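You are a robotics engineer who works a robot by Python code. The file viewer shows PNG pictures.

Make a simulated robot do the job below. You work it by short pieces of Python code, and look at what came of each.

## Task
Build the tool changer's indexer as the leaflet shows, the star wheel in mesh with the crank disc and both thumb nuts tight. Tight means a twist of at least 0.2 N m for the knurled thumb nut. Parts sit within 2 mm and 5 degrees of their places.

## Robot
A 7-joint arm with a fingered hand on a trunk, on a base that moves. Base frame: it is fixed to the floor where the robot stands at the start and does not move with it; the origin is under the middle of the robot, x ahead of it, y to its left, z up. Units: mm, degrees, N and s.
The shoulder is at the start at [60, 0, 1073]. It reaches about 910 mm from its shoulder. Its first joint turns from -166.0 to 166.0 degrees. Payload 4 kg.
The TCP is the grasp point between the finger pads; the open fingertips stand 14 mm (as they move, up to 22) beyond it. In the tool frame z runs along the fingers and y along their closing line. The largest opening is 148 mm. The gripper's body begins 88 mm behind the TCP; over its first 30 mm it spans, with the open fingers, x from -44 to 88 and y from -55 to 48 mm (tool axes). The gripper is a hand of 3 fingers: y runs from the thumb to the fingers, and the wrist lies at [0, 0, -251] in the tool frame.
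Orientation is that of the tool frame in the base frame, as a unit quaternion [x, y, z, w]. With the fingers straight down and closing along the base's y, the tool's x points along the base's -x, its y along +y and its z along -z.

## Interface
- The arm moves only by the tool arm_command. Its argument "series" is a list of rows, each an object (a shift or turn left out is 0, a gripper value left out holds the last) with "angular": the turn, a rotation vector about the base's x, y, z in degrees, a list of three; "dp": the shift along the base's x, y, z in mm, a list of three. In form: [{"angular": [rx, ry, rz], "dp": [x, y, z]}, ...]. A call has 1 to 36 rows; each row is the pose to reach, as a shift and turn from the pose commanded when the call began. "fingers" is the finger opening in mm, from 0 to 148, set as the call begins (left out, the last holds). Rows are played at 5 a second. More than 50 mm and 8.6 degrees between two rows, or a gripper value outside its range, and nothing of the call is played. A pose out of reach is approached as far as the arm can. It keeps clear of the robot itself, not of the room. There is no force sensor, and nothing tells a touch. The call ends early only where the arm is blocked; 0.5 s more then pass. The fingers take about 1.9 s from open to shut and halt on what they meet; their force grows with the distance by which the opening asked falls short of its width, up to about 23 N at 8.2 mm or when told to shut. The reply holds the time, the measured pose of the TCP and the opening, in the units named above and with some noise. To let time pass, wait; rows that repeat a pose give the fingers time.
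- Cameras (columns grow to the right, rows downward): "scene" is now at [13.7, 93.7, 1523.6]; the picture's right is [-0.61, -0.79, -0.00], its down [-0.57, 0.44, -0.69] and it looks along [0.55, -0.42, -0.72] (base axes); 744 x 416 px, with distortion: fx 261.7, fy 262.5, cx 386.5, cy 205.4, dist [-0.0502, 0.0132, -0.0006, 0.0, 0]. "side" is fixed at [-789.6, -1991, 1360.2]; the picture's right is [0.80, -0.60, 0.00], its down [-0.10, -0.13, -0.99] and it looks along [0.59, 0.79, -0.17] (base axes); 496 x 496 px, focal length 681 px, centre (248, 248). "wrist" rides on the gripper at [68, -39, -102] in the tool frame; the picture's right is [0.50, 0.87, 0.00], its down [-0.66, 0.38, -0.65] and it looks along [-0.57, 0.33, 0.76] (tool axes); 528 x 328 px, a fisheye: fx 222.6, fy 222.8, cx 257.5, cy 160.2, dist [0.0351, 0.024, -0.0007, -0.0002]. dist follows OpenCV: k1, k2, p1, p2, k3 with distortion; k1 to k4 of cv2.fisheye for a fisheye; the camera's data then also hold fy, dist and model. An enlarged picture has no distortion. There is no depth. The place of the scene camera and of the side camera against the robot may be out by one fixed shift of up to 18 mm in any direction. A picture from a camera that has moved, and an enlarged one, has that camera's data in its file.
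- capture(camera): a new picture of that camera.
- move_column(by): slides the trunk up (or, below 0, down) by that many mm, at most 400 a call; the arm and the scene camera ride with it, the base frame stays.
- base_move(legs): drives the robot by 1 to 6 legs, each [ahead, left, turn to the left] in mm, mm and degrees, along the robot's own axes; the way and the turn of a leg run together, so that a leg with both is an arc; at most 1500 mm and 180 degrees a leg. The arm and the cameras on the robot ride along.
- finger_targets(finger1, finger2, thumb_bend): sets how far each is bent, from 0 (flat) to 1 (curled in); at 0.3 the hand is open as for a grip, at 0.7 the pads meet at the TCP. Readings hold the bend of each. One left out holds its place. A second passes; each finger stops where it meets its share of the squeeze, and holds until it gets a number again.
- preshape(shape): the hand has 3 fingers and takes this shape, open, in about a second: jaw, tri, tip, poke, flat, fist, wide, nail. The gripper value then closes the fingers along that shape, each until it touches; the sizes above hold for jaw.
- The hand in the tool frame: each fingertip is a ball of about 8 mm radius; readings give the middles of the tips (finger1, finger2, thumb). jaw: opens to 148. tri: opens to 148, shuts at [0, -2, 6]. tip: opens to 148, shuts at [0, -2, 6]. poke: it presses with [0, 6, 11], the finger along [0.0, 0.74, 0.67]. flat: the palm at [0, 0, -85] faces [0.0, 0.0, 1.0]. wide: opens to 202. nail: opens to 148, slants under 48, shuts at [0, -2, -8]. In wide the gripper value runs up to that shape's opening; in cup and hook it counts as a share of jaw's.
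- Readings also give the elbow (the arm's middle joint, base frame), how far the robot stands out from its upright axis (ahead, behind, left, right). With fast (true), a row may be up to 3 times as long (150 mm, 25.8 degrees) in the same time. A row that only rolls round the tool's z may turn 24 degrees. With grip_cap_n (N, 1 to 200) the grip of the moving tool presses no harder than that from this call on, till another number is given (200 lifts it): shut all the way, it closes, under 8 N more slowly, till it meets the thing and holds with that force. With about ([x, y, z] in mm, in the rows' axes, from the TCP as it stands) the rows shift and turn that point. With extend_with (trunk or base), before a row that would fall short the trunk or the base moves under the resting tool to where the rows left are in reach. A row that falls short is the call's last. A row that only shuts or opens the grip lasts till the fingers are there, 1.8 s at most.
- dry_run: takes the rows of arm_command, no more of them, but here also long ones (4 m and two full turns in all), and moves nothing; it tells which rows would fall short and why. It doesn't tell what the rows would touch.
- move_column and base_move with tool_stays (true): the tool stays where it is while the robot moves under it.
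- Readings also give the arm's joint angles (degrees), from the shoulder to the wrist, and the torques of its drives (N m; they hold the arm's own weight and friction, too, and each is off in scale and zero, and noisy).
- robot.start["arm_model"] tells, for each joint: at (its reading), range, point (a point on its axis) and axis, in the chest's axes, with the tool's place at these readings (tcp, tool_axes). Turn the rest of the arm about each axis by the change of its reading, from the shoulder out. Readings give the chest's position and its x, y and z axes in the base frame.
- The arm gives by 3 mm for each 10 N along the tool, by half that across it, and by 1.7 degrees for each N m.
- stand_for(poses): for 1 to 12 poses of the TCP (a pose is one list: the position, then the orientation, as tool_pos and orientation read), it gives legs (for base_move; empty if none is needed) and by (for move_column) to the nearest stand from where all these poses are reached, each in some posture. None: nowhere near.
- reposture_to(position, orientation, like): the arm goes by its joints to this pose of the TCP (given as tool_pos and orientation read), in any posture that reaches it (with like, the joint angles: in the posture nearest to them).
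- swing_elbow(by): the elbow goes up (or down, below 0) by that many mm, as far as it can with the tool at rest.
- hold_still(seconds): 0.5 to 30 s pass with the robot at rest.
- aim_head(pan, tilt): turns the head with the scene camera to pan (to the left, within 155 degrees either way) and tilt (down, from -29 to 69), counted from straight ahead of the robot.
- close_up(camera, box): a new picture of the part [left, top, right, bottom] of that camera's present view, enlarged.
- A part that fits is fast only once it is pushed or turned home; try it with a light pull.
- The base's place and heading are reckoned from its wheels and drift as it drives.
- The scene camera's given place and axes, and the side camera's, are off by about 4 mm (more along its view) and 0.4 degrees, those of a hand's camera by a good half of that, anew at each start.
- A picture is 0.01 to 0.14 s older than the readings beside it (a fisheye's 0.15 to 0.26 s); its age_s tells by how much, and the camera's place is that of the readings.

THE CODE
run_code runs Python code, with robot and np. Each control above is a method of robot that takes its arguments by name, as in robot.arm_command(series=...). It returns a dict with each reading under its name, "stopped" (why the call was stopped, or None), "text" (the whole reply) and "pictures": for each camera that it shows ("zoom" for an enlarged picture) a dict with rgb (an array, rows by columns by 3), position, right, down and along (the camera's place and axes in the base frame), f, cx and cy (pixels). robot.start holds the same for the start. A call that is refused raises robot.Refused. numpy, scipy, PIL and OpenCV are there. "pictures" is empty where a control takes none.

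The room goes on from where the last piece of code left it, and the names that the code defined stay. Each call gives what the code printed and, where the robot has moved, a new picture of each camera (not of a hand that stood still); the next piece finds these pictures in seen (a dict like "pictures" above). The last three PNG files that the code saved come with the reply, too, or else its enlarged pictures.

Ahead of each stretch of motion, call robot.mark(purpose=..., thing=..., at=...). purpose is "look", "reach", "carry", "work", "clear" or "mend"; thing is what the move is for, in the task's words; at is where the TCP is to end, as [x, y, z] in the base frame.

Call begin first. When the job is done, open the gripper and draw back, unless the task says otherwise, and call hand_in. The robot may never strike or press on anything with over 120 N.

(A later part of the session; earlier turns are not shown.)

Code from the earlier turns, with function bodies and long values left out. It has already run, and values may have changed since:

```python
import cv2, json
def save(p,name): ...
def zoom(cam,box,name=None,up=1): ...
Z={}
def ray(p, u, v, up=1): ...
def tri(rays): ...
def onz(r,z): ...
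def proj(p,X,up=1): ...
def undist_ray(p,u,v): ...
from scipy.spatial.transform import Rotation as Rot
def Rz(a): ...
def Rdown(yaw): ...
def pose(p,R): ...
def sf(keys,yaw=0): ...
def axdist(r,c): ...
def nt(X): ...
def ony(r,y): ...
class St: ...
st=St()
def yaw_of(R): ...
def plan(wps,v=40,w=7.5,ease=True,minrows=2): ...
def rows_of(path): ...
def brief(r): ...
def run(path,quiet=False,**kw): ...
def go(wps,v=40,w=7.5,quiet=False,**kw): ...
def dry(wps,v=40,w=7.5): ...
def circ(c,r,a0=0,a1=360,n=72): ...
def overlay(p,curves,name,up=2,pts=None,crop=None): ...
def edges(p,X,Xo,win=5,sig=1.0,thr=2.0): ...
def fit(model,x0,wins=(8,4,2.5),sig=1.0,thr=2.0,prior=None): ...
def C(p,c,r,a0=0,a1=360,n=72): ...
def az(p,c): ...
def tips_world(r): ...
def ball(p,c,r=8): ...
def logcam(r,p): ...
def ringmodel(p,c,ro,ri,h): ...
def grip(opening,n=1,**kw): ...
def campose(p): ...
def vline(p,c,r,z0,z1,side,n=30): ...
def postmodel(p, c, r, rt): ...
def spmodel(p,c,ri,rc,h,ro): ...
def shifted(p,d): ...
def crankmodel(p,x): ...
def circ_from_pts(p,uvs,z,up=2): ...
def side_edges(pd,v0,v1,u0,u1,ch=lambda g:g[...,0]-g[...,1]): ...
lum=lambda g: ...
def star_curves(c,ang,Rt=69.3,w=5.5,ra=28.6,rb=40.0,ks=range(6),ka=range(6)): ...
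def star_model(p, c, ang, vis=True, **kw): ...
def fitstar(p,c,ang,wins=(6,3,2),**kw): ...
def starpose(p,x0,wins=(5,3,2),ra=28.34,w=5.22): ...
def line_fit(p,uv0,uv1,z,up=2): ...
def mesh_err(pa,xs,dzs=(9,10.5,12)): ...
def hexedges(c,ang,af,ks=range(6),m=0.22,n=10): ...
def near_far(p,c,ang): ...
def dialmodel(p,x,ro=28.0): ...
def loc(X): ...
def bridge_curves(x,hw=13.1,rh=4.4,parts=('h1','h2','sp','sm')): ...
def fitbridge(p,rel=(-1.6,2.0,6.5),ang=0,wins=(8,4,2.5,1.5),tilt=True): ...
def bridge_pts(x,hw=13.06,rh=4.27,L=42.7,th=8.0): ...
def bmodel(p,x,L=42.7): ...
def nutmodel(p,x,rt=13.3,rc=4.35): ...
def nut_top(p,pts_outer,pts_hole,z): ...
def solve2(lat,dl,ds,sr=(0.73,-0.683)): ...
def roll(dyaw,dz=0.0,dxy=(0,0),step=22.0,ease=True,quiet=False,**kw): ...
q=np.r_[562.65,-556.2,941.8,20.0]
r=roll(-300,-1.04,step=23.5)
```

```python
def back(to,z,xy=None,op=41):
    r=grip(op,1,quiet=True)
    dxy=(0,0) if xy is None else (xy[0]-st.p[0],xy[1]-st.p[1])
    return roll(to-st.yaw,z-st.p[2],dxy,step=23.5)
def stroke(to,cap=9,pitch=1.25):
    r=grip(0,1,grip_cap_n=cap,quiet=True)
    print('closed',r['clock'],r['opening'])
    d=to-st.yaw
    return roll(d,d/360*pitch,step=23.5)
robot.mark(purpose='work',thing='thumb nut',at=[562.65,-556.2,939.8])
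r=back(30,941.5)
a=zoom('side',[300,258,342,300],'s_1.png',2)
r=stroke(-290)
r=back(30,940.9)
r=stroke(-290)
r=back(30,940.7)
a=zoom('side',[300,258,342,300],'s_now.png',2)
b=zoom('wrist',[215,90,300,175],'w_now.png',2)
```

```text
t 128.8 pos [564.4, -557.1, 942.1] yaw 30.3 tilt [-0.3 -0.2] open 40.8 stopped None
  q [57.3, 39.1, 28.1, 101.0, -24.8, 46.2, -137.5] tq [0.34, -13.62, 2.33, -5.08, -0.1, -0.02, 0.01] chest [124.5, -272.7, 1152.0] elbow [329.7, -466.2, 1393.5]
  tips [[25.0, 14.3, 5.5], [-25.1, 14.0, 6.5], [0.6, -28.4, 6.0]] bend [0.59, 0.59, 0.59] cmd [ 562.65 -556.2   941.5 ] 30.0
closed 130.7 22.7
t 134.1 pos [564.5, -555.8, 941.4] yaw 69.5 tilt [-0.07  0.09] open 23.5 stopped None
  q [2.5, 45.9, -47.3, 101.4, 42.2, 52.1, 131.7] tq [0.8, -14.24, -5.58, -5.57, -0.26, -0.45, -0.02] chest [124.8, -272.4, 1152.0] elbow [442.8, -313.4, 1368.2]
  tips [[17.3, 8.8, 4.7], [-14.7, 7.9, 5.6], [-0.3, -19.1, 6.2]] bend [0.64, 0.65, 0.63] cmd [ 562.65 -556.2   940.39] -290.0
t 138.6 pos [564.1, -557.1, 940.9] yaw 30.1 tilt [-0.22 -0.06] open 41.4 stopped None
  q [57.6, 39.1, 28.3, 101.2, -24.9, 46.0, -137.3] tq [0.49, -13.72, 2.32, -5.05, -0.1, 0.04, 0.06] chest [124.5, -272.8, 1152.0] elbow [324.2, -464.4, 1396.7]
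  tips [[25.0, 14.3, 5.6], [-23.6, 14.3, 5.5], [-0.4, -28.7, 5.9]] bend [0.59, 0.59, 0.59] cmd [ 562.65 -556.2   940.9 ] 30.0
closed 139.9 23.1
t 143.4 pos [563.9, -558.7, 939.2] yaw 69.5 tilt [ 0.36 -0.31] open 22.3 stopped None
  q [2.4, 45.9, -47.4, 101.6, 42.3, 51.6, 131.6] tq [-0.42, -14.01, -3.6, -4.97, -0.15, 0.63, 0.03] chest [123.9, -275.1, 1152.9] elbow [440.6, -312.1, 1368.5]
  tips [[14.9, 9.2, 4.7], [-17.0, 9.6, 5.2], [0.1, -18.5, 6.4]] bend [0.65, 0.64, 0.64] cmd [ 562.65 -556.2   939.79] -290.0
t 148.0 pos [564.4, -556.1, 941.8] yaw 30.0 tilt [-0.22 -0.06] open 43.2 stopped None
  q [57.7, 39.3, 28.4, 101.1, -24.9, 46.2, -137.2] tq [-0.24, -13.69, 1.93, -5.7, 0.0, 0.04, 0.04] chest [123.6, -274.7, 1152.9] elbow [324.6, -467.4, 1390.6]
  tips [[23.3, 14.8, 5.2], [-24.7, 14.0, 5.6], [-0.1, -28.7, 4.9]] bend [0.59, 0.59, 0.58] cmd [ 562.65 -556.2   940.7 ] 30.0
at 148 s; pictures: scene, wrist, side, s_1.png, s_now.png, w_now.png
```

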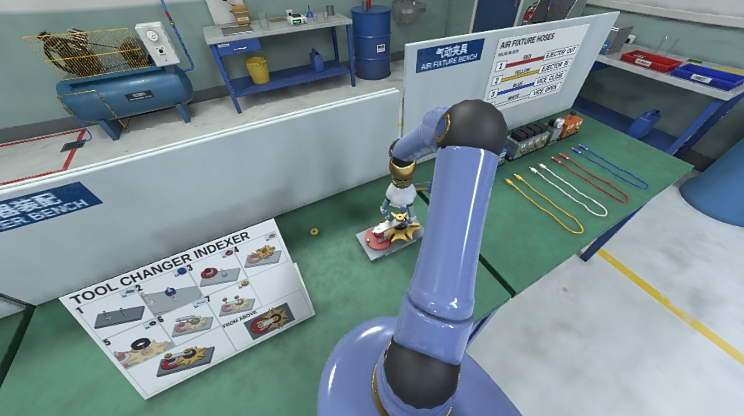

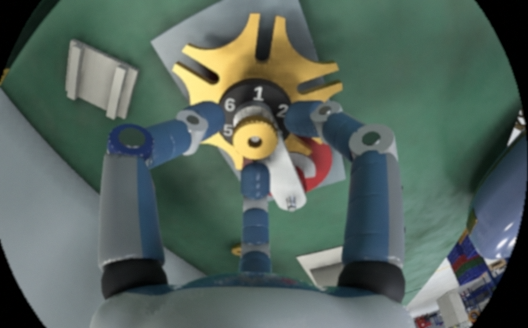

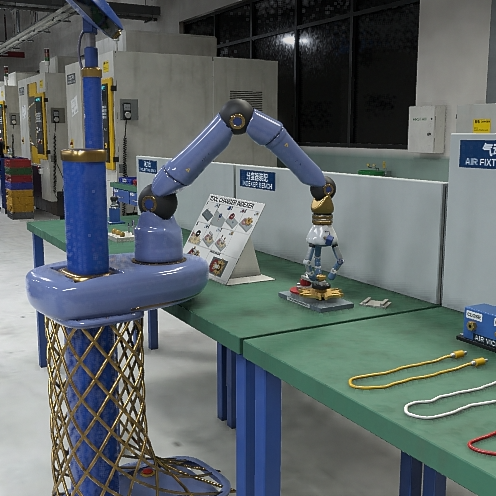

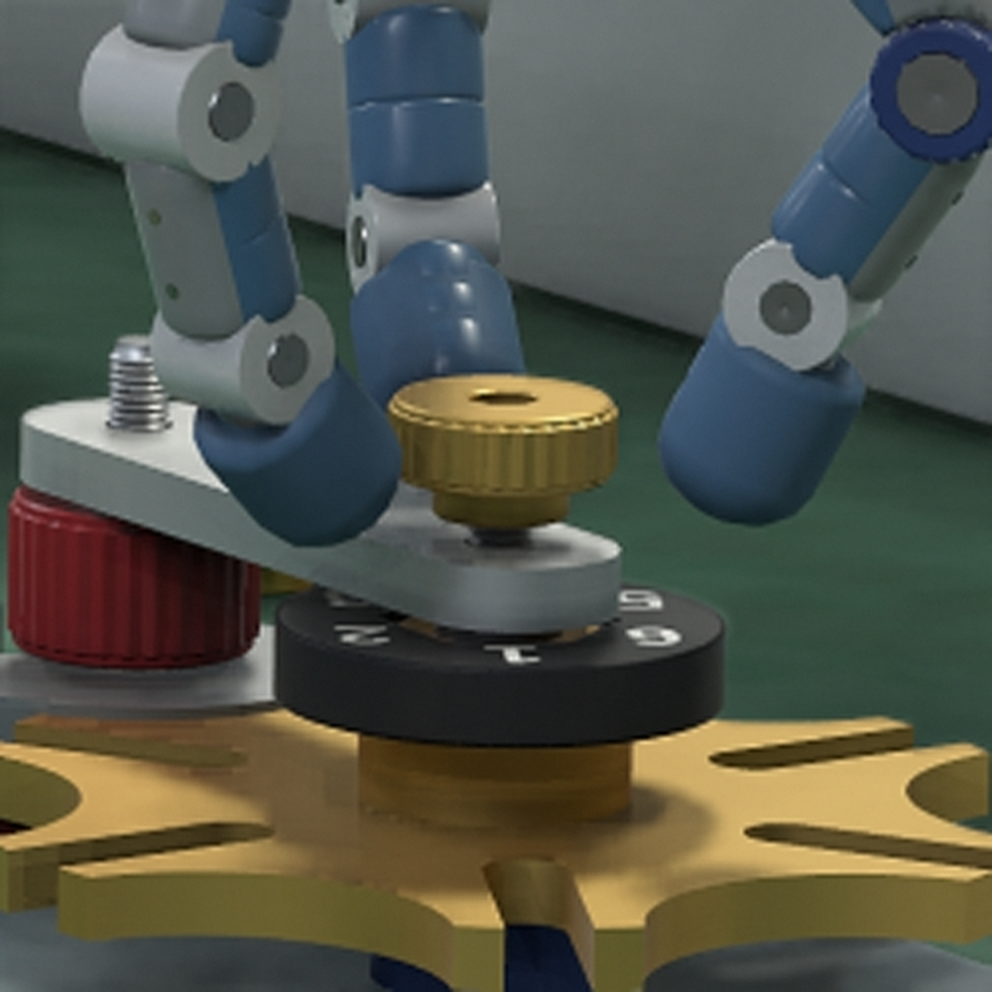

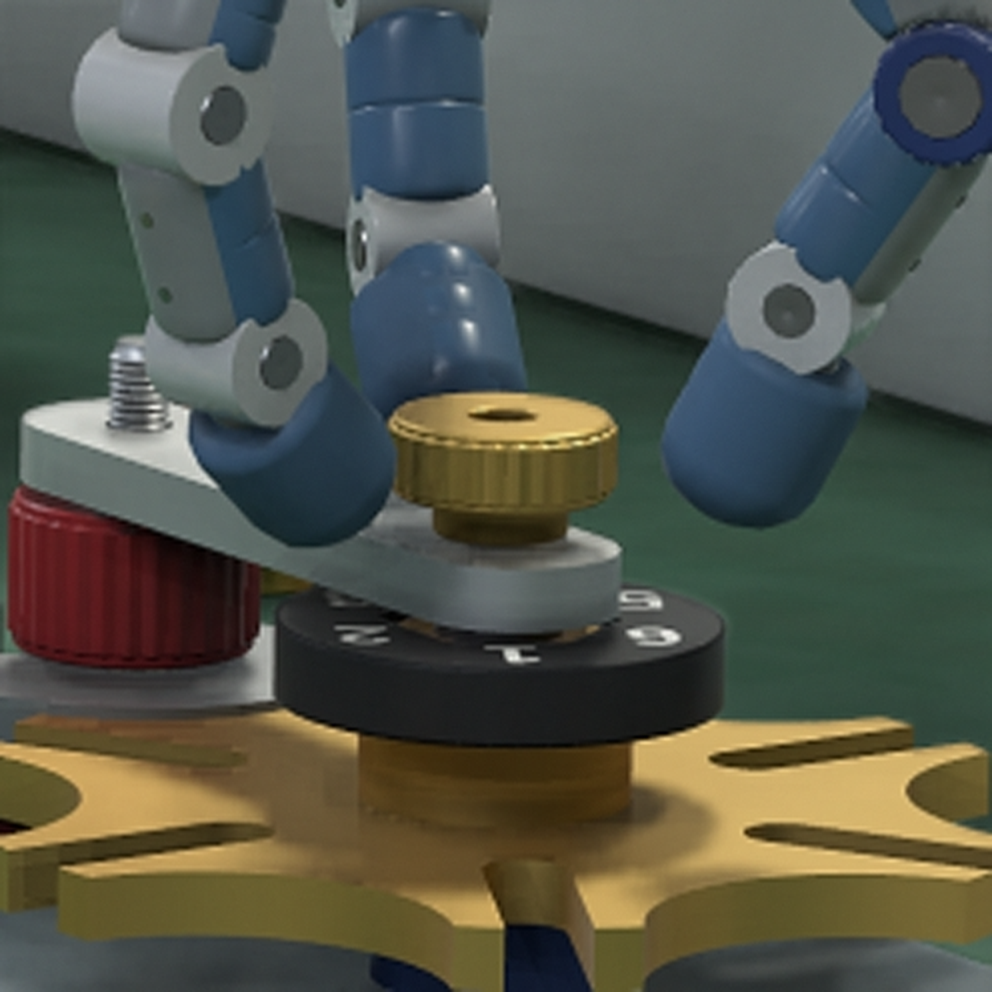

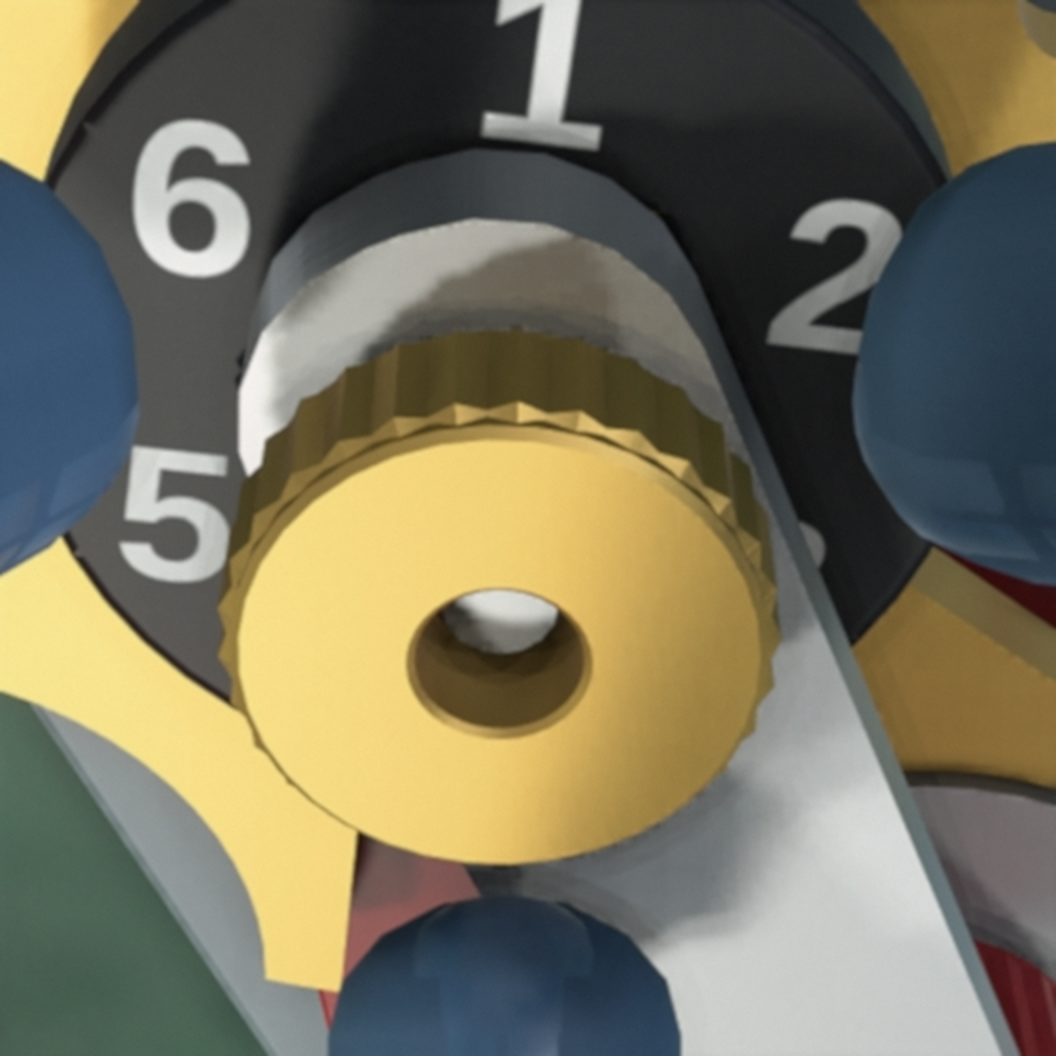

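```python
print(r['text'])
for i in range(3):
    c=robot.capture(camera='scene')
    print(c['chest position'],c['robot x, y, heading'],c['tool_pos'],c['joint torques'],c['clock']) if 'chest position' in c else print(c.keys())
print(list(Z.keys()))
```

```text
clock: 148.0
tool_pos: [564.4, -556.1, 941.8]
orientation: [-0.259, 0.966, 0.0, -0.002]
opening: 43.2
shape: jaw
bend: [0.59, 0.59, 0.58]
fingertips: [[23.3, 14.8, 5.2], [-24.7, 14.0, 5.6], [-0.1, -28.7, 4.9]]
joint angles: [57.7, 39.3, 28.4, 101.1, -24.9, 46.2, -137.2]
joint torques: [-0.24, -13.69, 1.93, -5.7, 0.0, 0.04, 0.04]
elbow: [324.6, -467.4, 1390.6]
joints allow a turn about the tool's z of: [360.0, -60.0]
trunk travel left (down, up): [-588.0, 2.0]
robot x, y, heading: [124.8, -273.6, -0.2]
stands out: [495.0, 349.0, 320.0, 378.0]
chest position: [123.6, -274.7, 1152.9]
chest axes: [[1.0, -0.0028, 0.0001], [0.0028, 1.0, -0.0001], [-0.0001, 0.0001, 1.0]]
head pan, tilt: [-37.8, 46.4]
dict_keys(['stopped', 'text', 'taken', 'pictures'])
dict_keys(['stopped', 'text', 'taken', 'pictures'])
dict_keys(['stopped', 'text', 'taken', 'pictures'])
['s_plate', 'd_plate', 's_star', 's_small', 'd_small', 'd_crank', 'd_robot', 'w_crank', 's_leg', 'd_plat', 'w_base', 's_up', 'w_up', 'w1', 'd1', 'w2', 'd2', 'w2b', 'w3', 'd3', 'w4', 'd4', 'w4b', 'w4c', 'w4d', 'w5', 'w5a', 'w5n', 'w5b', 'd5', 'w6', 'd6', 'w6a', 'w6b', 'w6n', 'w7', 'd7', 'w7a', 'w7n', 'w8', 'd8', 'd8b', 'w8n', 'w9', 'd9', 'd9b', 'w10', 'd10', 'w11', 'd11', 'w11b', 'w11c', 'w11d', 'w12', 'd12', 'w13', 'd13', 'w13s', 'w13n', 'd_star', 'w14', 'd14', 'd14b', 'w15', 'd15', 'w16', 'd16', 'w17', 'd17', 'w17a', 'w18', 'w18h', 'd18', 'w18a', 'w19', 'w19h', 'd19', 'w19a', 'w20', 'w20a', 'w21', 'w21a', 'd21', 'w22', 'd22', 'w23', 'w24', 'd24', 'w24b', 'w24n', 'w25',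 'd25', 's25', 'w26', 'w27', 'w28', 'd28', 'w29', 'w29b', 'w29c', 'd29', 'w30', 'd30', 'w30b', 'd30b', 'w31', 'd31', 'd31b', 'w32', 'd32', 'w33', 'd33', 'd33z', 'w34', 'd34', 'w34a', 'w34b', 'w35', 'd35', 'w35a', 'w36', 'd36', 'w36n', 'd37', 'd37n', 'w38', 'w39', 'd39', 'w40', 'd40', 'w41', 'w41b', 'd41', 'w42', 'd42', 'w43', 'd43', 'w44', 'd44']
at 148 s; pictures: none, as the robot has not moved
```

```python
robot.mark(purpose='work',thing='thumb nut',at=[562.65,-556.2,939.7])
r=stroke(-260)
print('tq7',r['joint torques'][6])
if abs(r['joint torques'][6])<0.12:
    r=back(-70,939.8)
a=zoom('side',[300,258,342,300],'s_now.png',2)
b=zoom('wrist',[215,90,300,175],'w_now.png',2)
```

```text
closed 149.5 22.9
t 152.7 pos [562.8, -558.2, 939.8] yaw 99.7 tilt [ 0.01 -0.16] open 21.4 stopped None
  q [6.6, 43.3, -40.9, 101.3, 36.2, 49.3, 105.8] tq [0.13, -13.83, -2.71, -5.0, -0.05, 0.25, 0.06] chest [123.8, -274.7, 1152.9] elbow [429.6, -327.9, 1380.2]
  tips [[16.6, 9.3, 4.7], [-15.9, 9.2, 6.0], [-0.4, -18.8, 5.9]] bend [0.65, 0.64, 0.64] cmd [ 562.65 -556.2   939.69] -260.0
tq7 0.06
t 156.5 pos [563.4, -557.0, 939.6] yaw -70.0 tilt [ 0.19 -0.13] open 39.0 stopped None
  q [40.0, 36.0, 4.5, 101.4, -3.9, 42.6, -53.6] tq [-0.24, -14.01, 0.12, -5.64, 0.03, 0.11, 0.06] chest [123.7, -274.7, 1152.9] elbow [361.0, -416.0, 1401.9]
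  tips [[24.0, 14.2, 5.3], [-24.8, 14.4, 5.9], [0.1, -27.7, 6.1]] bend [0.59, 0.59, 0.6] cmd [ 562.65 -556.2   939.8 ] -70.0
at 157 s; pictures: scene, wrist, side, s_now.png, w_now.png
```

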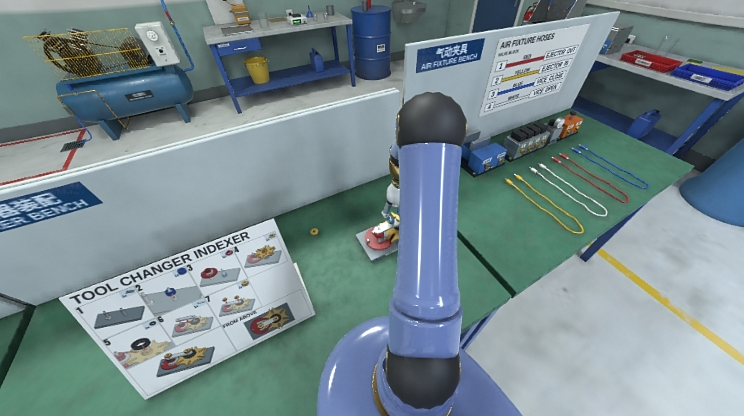

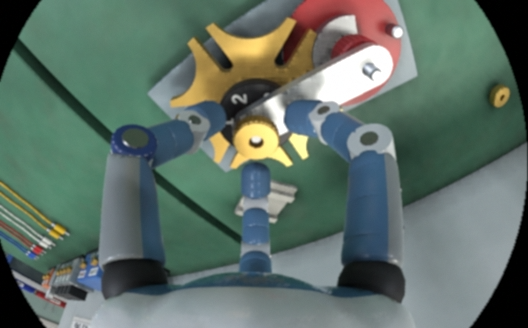

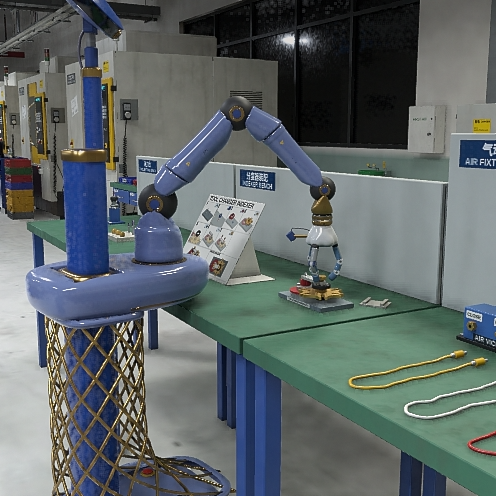

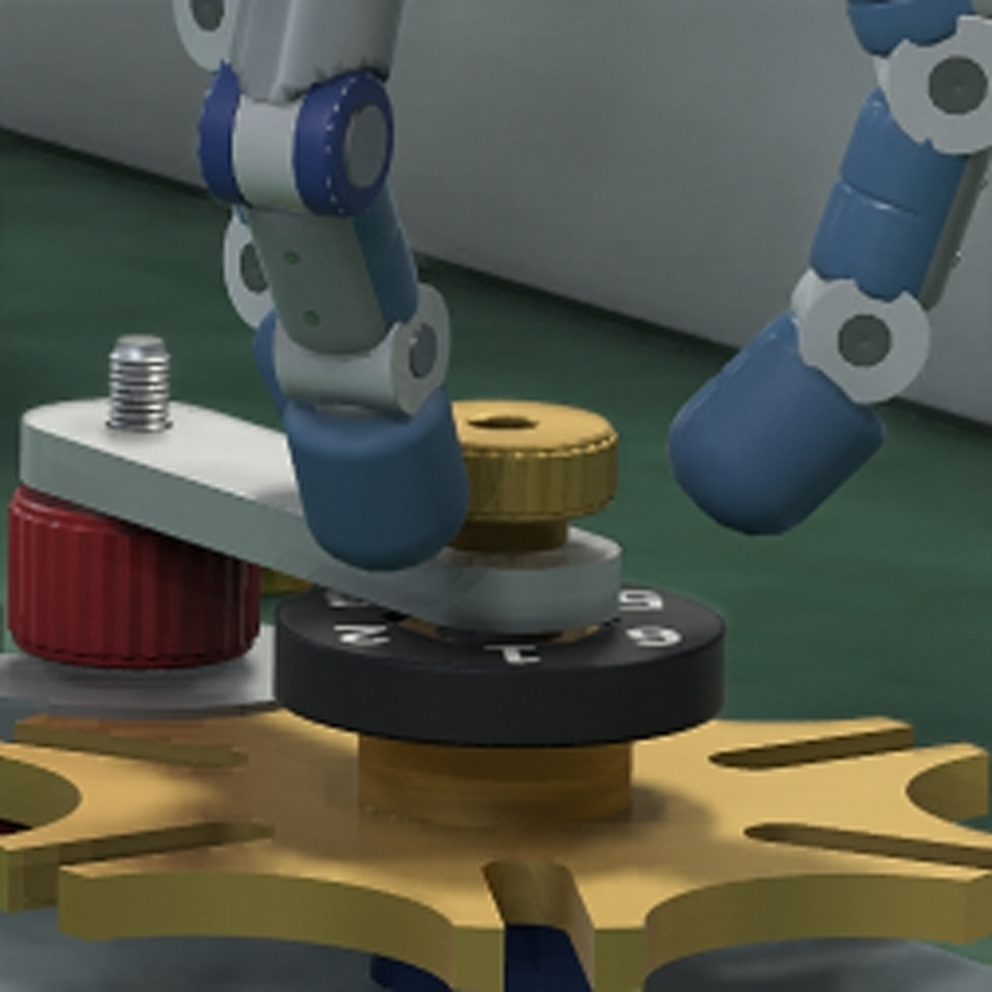

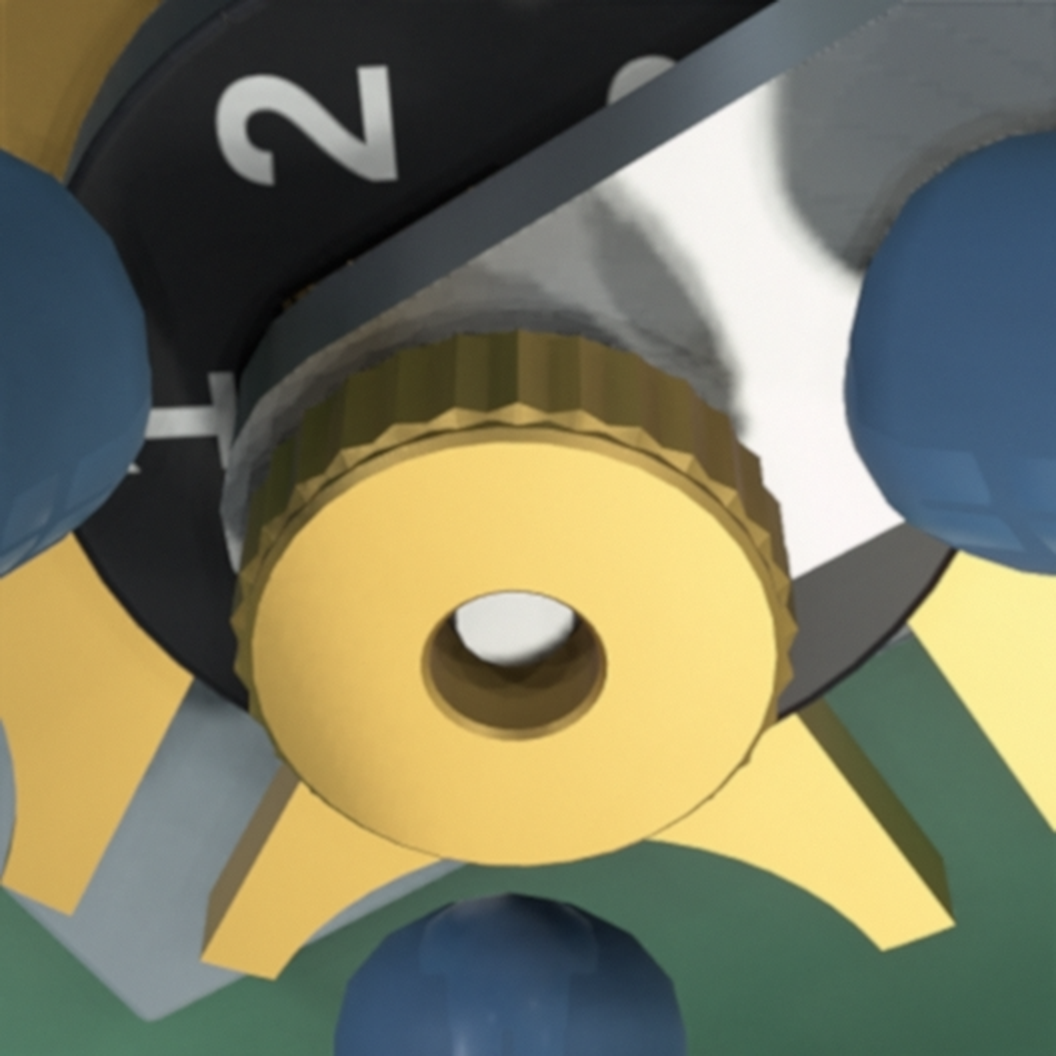

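```python
robot.mark(purpose='work',thing='thumb nut',at=[562.65,-556.2,939.5])
def sideA():
    p=zoom('side',[300,258,342,300]); return p['rgb'].astype(np.float32).mean(2)
ref_side=sideA()
def shift(img,ref,box):
    x0,y0,x1,y1=box
    T=ref[y0:y1,x0:x1]; m=20
    X0=max(0,x0-m);Y0=max(0,y0-m)
    S=img[Y0:y1+m,X0:x1+m]
    c=cv2.matchTemplate(S,T,cv2.TM_CCOEFF_NORMED); j,i=np.unravel_index(c.argmax(),c.shape)
    return (i+X0-x0,j+Y0-y0,round(float(c.max()),2))
r=grip(0,1,grip_cap_n=14)
log=[]
for k,d in enumerate([30,20,20,20,20,20,20]):
    r=roll(-d,-d/360*1.25*(k<4),step=15,ease=False,quiet=True)
    sh=shift(sideA(),ref_side,(20,240,100,340))
    print(st.yaw,'tq',r['joint torques'],'open',r['opening'],'yaw %.1f'%yaw_of(Rot.from_quat(r['orientation']).as_matrix()),'plate',sh,r['clock'])
    if abs(r['joint torques'][6])>0.14 or abs(sh[0])>2: break
brief(r)
a=zoom('side',[300,258,342,300],'s_now.png',2)
b=zoom('wrist',[215,90,300,175],'w_now.png',2)
```

```text
t 157.9 pos [564.9, -558.1, 939.9] yaw -70.3 tilt [0.07 0.09] open 20.5 stopped None
  q [40.0, 36.0, 4.4, 101.5, -3.8, 42.6, -53.4] tq [-0.45, -14.92, 0.79, -5.97, 0.04, 0.11, 0.04] chest [123.8, -274.9, 1152.9] elbow [361.0, -416.0, 1401.9]
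  tips [[16.0, 9.6, 5.6], [-16.1, 9.9, 5.6], [-0.3, -19.4, 6.1]] bend [0.65, 0.64, 0.65] cmd [ 562.65 -556.2   939.8 ] -70.0
-100.0 tq [-0.09, -15.44, -0.53, -6.29, -0.01, 0.07, 0.07] open 20.3 yaw -100.1 plate (np.int64(0), np.int64(0), 1.0) 158.9
-120.0 tq [-0.33, -15.15, -0.92, -6.76, 0.09, 0.03, 0.05] open 19.8 yaw -119.9 plate (np.int64(0), np.int64(0), 1.0) 159.8
-140.0 tq [0.22, -15.15, -1.45, -6.54, -0.08, -0.13, 0.06] open 19.9 yaw -140.3 plate (np.int64(0), np.int64(0), 1.0) 160.8
-160.0 tq [0.58, -14.65, -1.81, -4.69, -0.27, 0.48, 0.05] open 20.7 yaw -160.1 plate (np.int64(0), np.int64(0), 1.0) 161.7
-180.0 tq [0.18, -14.57, -1.76, -4.76, -0.07, 0.5, 0.17] open 20.1 yaw -179.8 plate (np.int64(1), np.int64(0), 1.0) 162.5
t 162.5 pos [564.5, -557.5, 940.1] yaw -179.8 tilt [-0.    0.11] open 20.1 stopped None
  q [20.1, 38.0, -22.0, 101.3, 19.5, 44.6, 37.6] tq [0.18, -14.57, -1.76, -4.76, -0.07, 0.5, 0.17] chest [124.1, -274.9, 1152.9] elbow [397.9, -365.7, 1397.8]
  tips [[17.2, 6.3, 4.8], [-14.9, 11.7, 5.6], [0.0, -18.1, 6.3]] bend [0.65, 0.65, 0.65] cmd [ 562.65 -556.2   939.49] -180.0
at 163 s; pictures: scene, wrist, side, s_now.png, w_now.png
```

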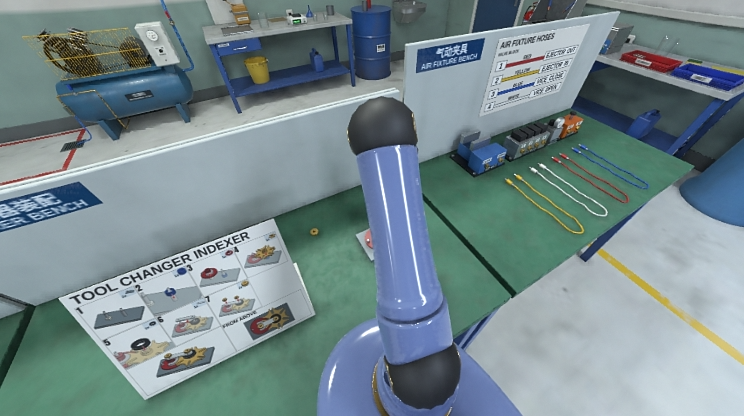

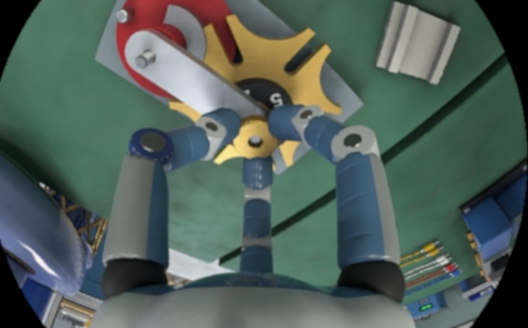

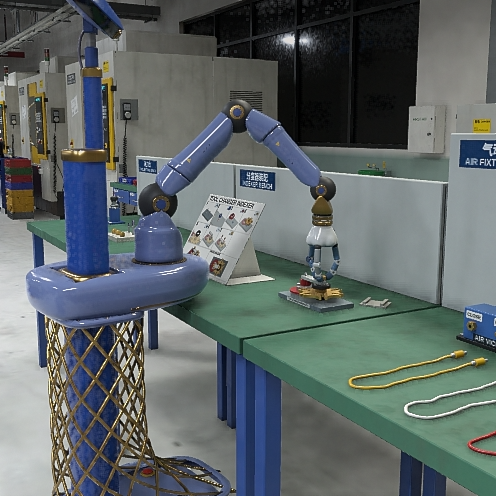

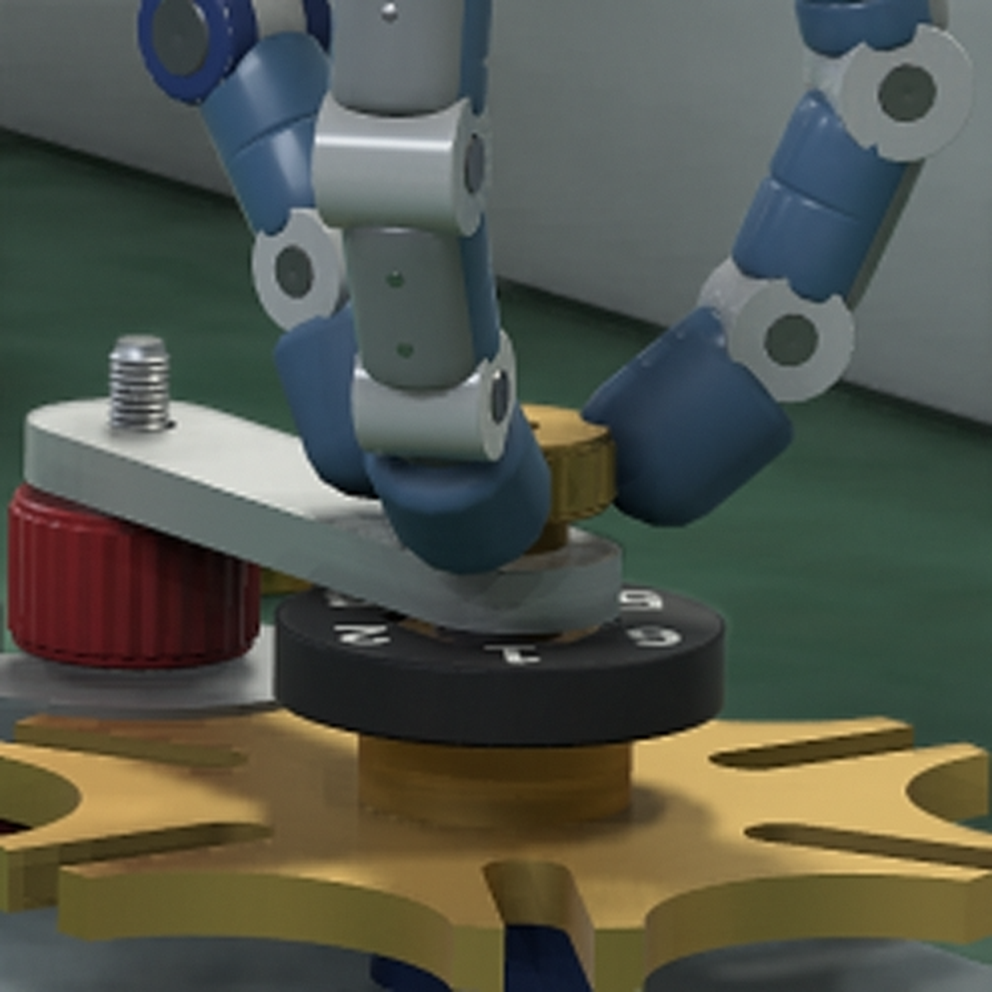

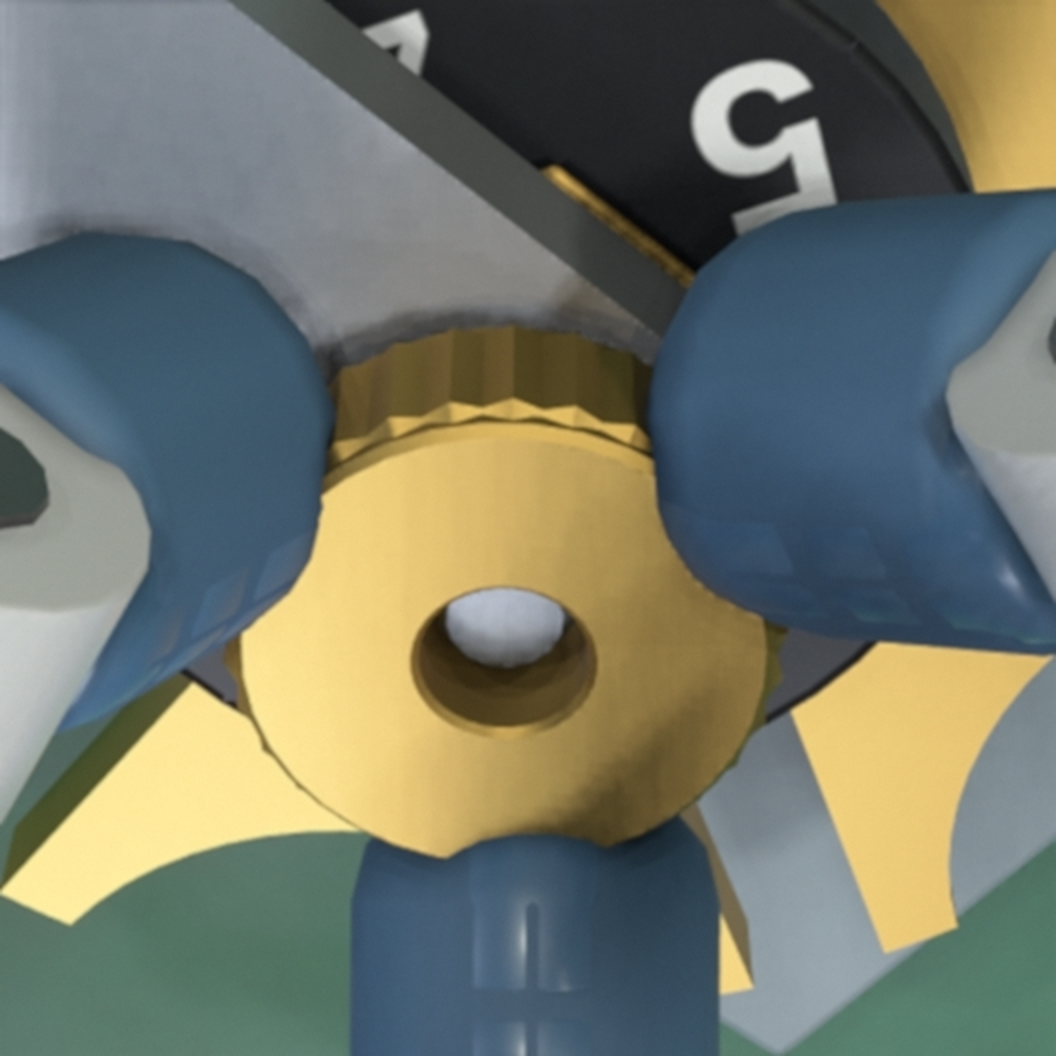

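```python
for k,d in enumerate([10,10,10,10]):
    r=roll(-d,0,step=15,ease=False,quiet=True,**({'fingers':0,'grip_cap_n':22} if k==0 else {}))
    sh=shift(sideA(),ref_side,(20,250,100,330))
    print(st.yaw,'tq',r['joint torques'],'open',r['opening'],'yaw %.1f'%yaw_of(Rot.from_quat(r['orientation']).as_matrix()),'plate',sh,r['clock'],r['fingertips'])
    if abs(r['joint torques'][6])>0.38 or abs(sh[0])>3: break
brief(r)
a=zoom('side',[300,258,342,300],'s_now.png',2)
b=zoom('wrist',[215,90,300,175],'w_now.png',2)
```

```text
-190.0 tq [0.61, -14.82, -2.45, -5.61, -0.07, 0.11, 0.23] open 20.1 yaw 170.2 plate (np.int64(1), np.int64(0), 0.99) 163.1 [[15.8, 7.1, 5.3], [-13.9, 11.3, 5.8], [0.0, -18.1, 6.3]]
-200.0 tq [0.26, -14.95, -2.37, -6.03, 0.14, -0.12, 0.25] open 20.1 yaw 160.2 plate (np.int64(1), np.int64(0), 0.99) 163.8 [[17.1, 5.9, 4.9], [-15.3, 10.6, 6.5], [0.0, -18.1, 6.3]]
-210.0 tq [6.67, -12.34, -7.32, -0.22, -2.69, 1.01, 0.08] open 18.2 yaw 150.5 plate (np.int64(1), np.int64(0), 0.99) 164.5 [[13.3, 11.4, 5.4], [-9.4, -11.0, -2.6], [-0.3, -13.3, 4.0]]
-220.0 tq [6.19, -11.13, -7.96, 0.08, -3.02, 1.14, 0.09] open 17.6 yaw 140.0 plate (np.int64(1), np.int64(0), 0.99) 165.2 [[14.9, 7.1, 5.7], [-9.1, -10.0, -2.1], [0.2, -12.3, 3.4]]
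t 165.2 pos [571.4, -554.8, 939.2] yaw 140.0 tilt [0.15 0.07] open 17.6 stopped None
  q [12.7, 40.3, -31.5, 100.7, 28.0, 46.7, 72.1] tq [6.19, -11.13, -7.96, 0.08, -3.02, 1.14, 0.09] chest [125.8, -272.6, 1153.2] elbow [416.0, -347.7, 1387.7]
  tips [[14.9, 7.1, 5.7], [-9.1, -10.0, -2.1], [0.2, -12.3, 3.4]] bend [0.66, 0.74, 0.66] cmd [ 562.65 -556.2   939.49] -220.0
at 165 s; pictures: scene, wrist, side, s_now.png, w_now.png
```

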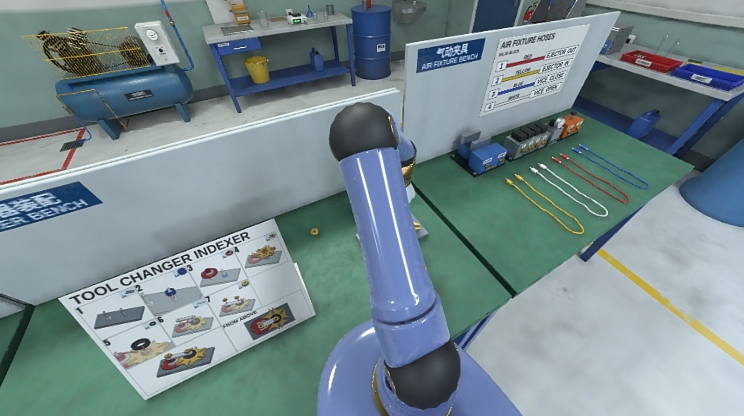

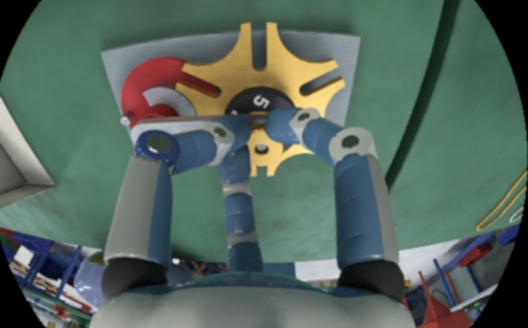

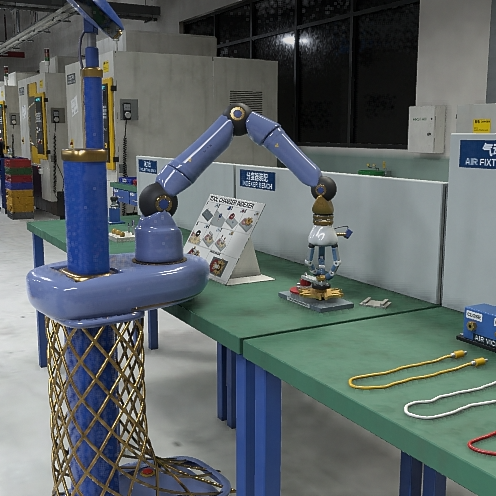

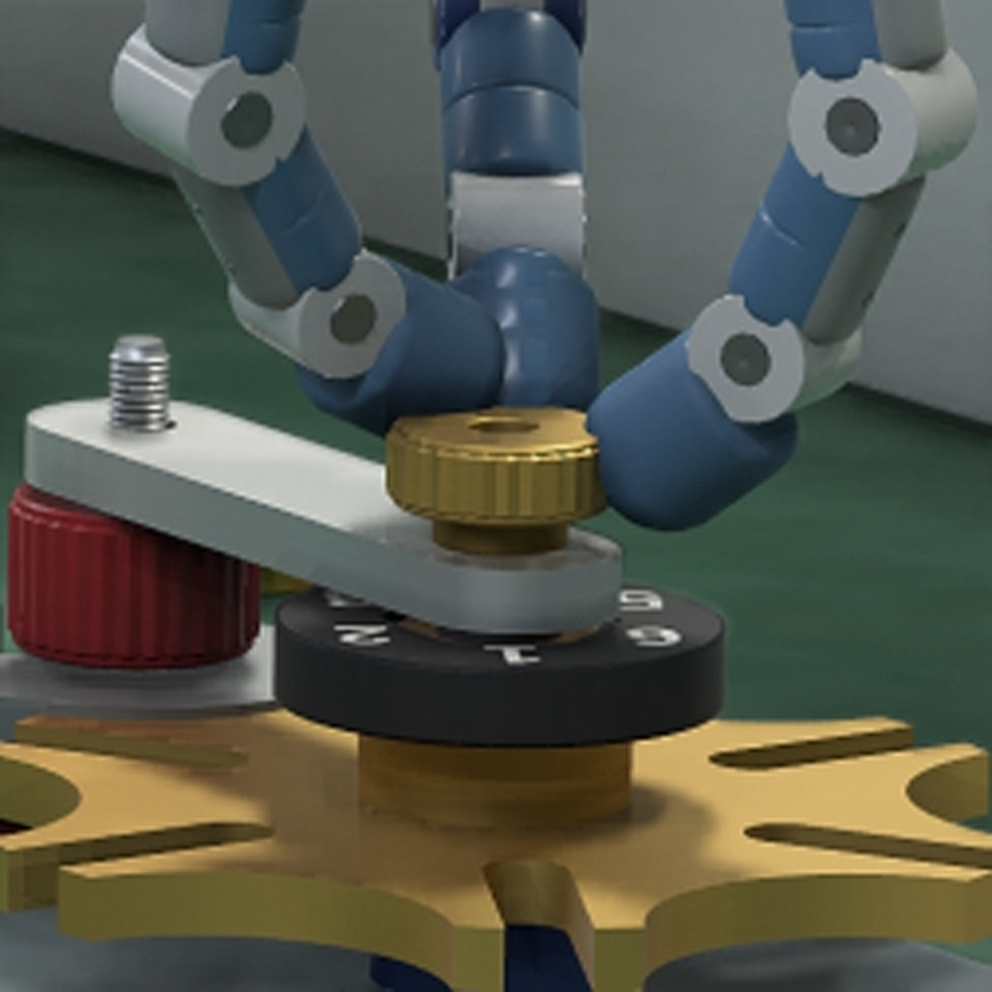

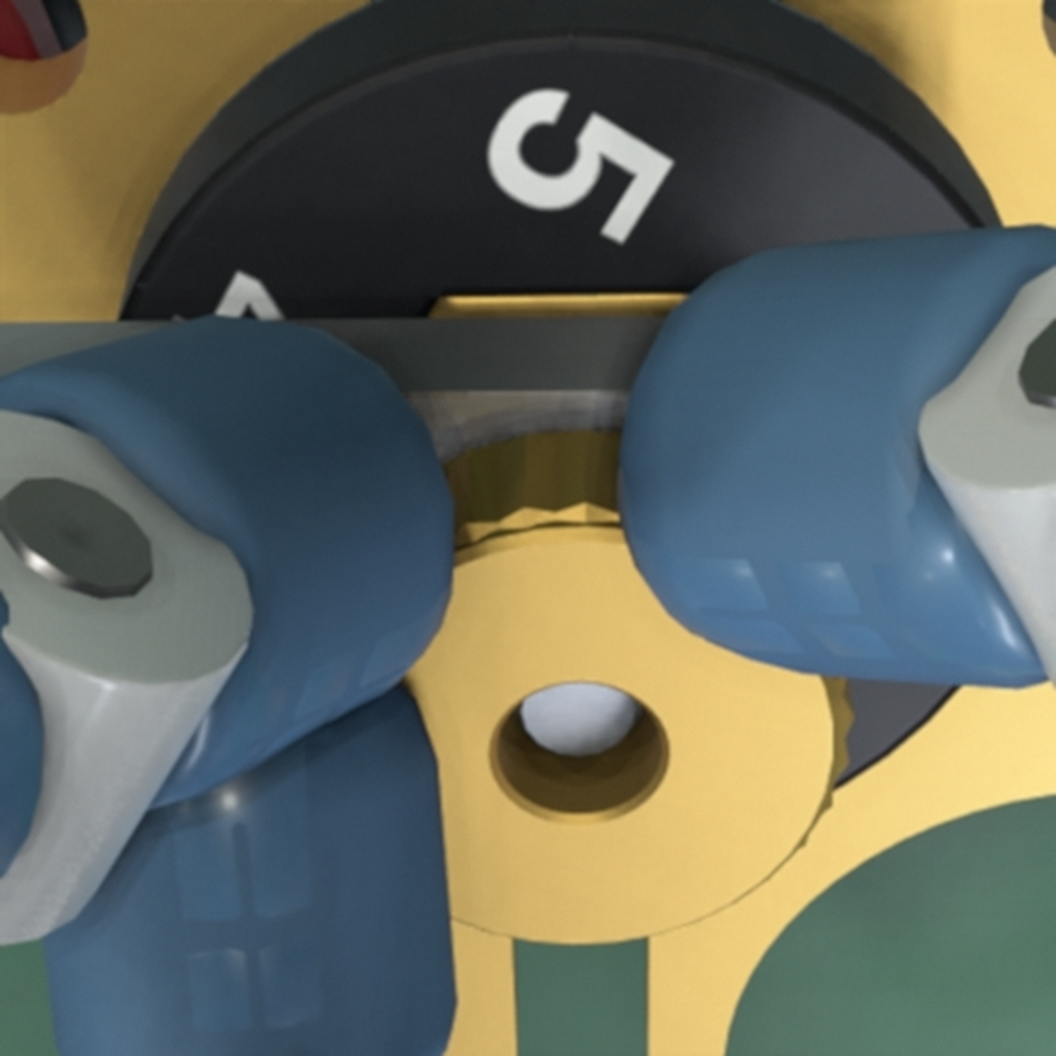

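```python
robot.mark(purpose='mend',thing='thumb nut',at=[562.65,-556.2,939.5])
r=grip(41,1,grip_cap_n=14)
a=zoom('side',[300,258,342,300],'s_now.png',2)
b=zoom('wrist',[215,90,300,175],'w_now.png',2)
```

```text
t 166.7 pos [563.2, -556.8, 940.8] yaw 139.8 tilt [-0.25 -0.03] open 42.7 stopped None
  q [12.9, 40.2, -31.8, 101.2, 27.7, 46.6, 72.0] tq [0.0, -13.81, -2.46, -5.28, -0.02, 0.06, 0.0] chest [124.3, -274.0, 1152.3] elbow [414.9, -345.8, 1388.7]
  tips [[25.0, 14.2, 6.2], [-26.5, 15.2, 6.3], [-0.2, -28.9, 6.0]] bend [0.59, 0.58, 0.58] cmd [ 562.65 -556.2   939.49] -220.0
at 167 s; pictures: scene, wrist, side, s_now.png, w_now.png
```

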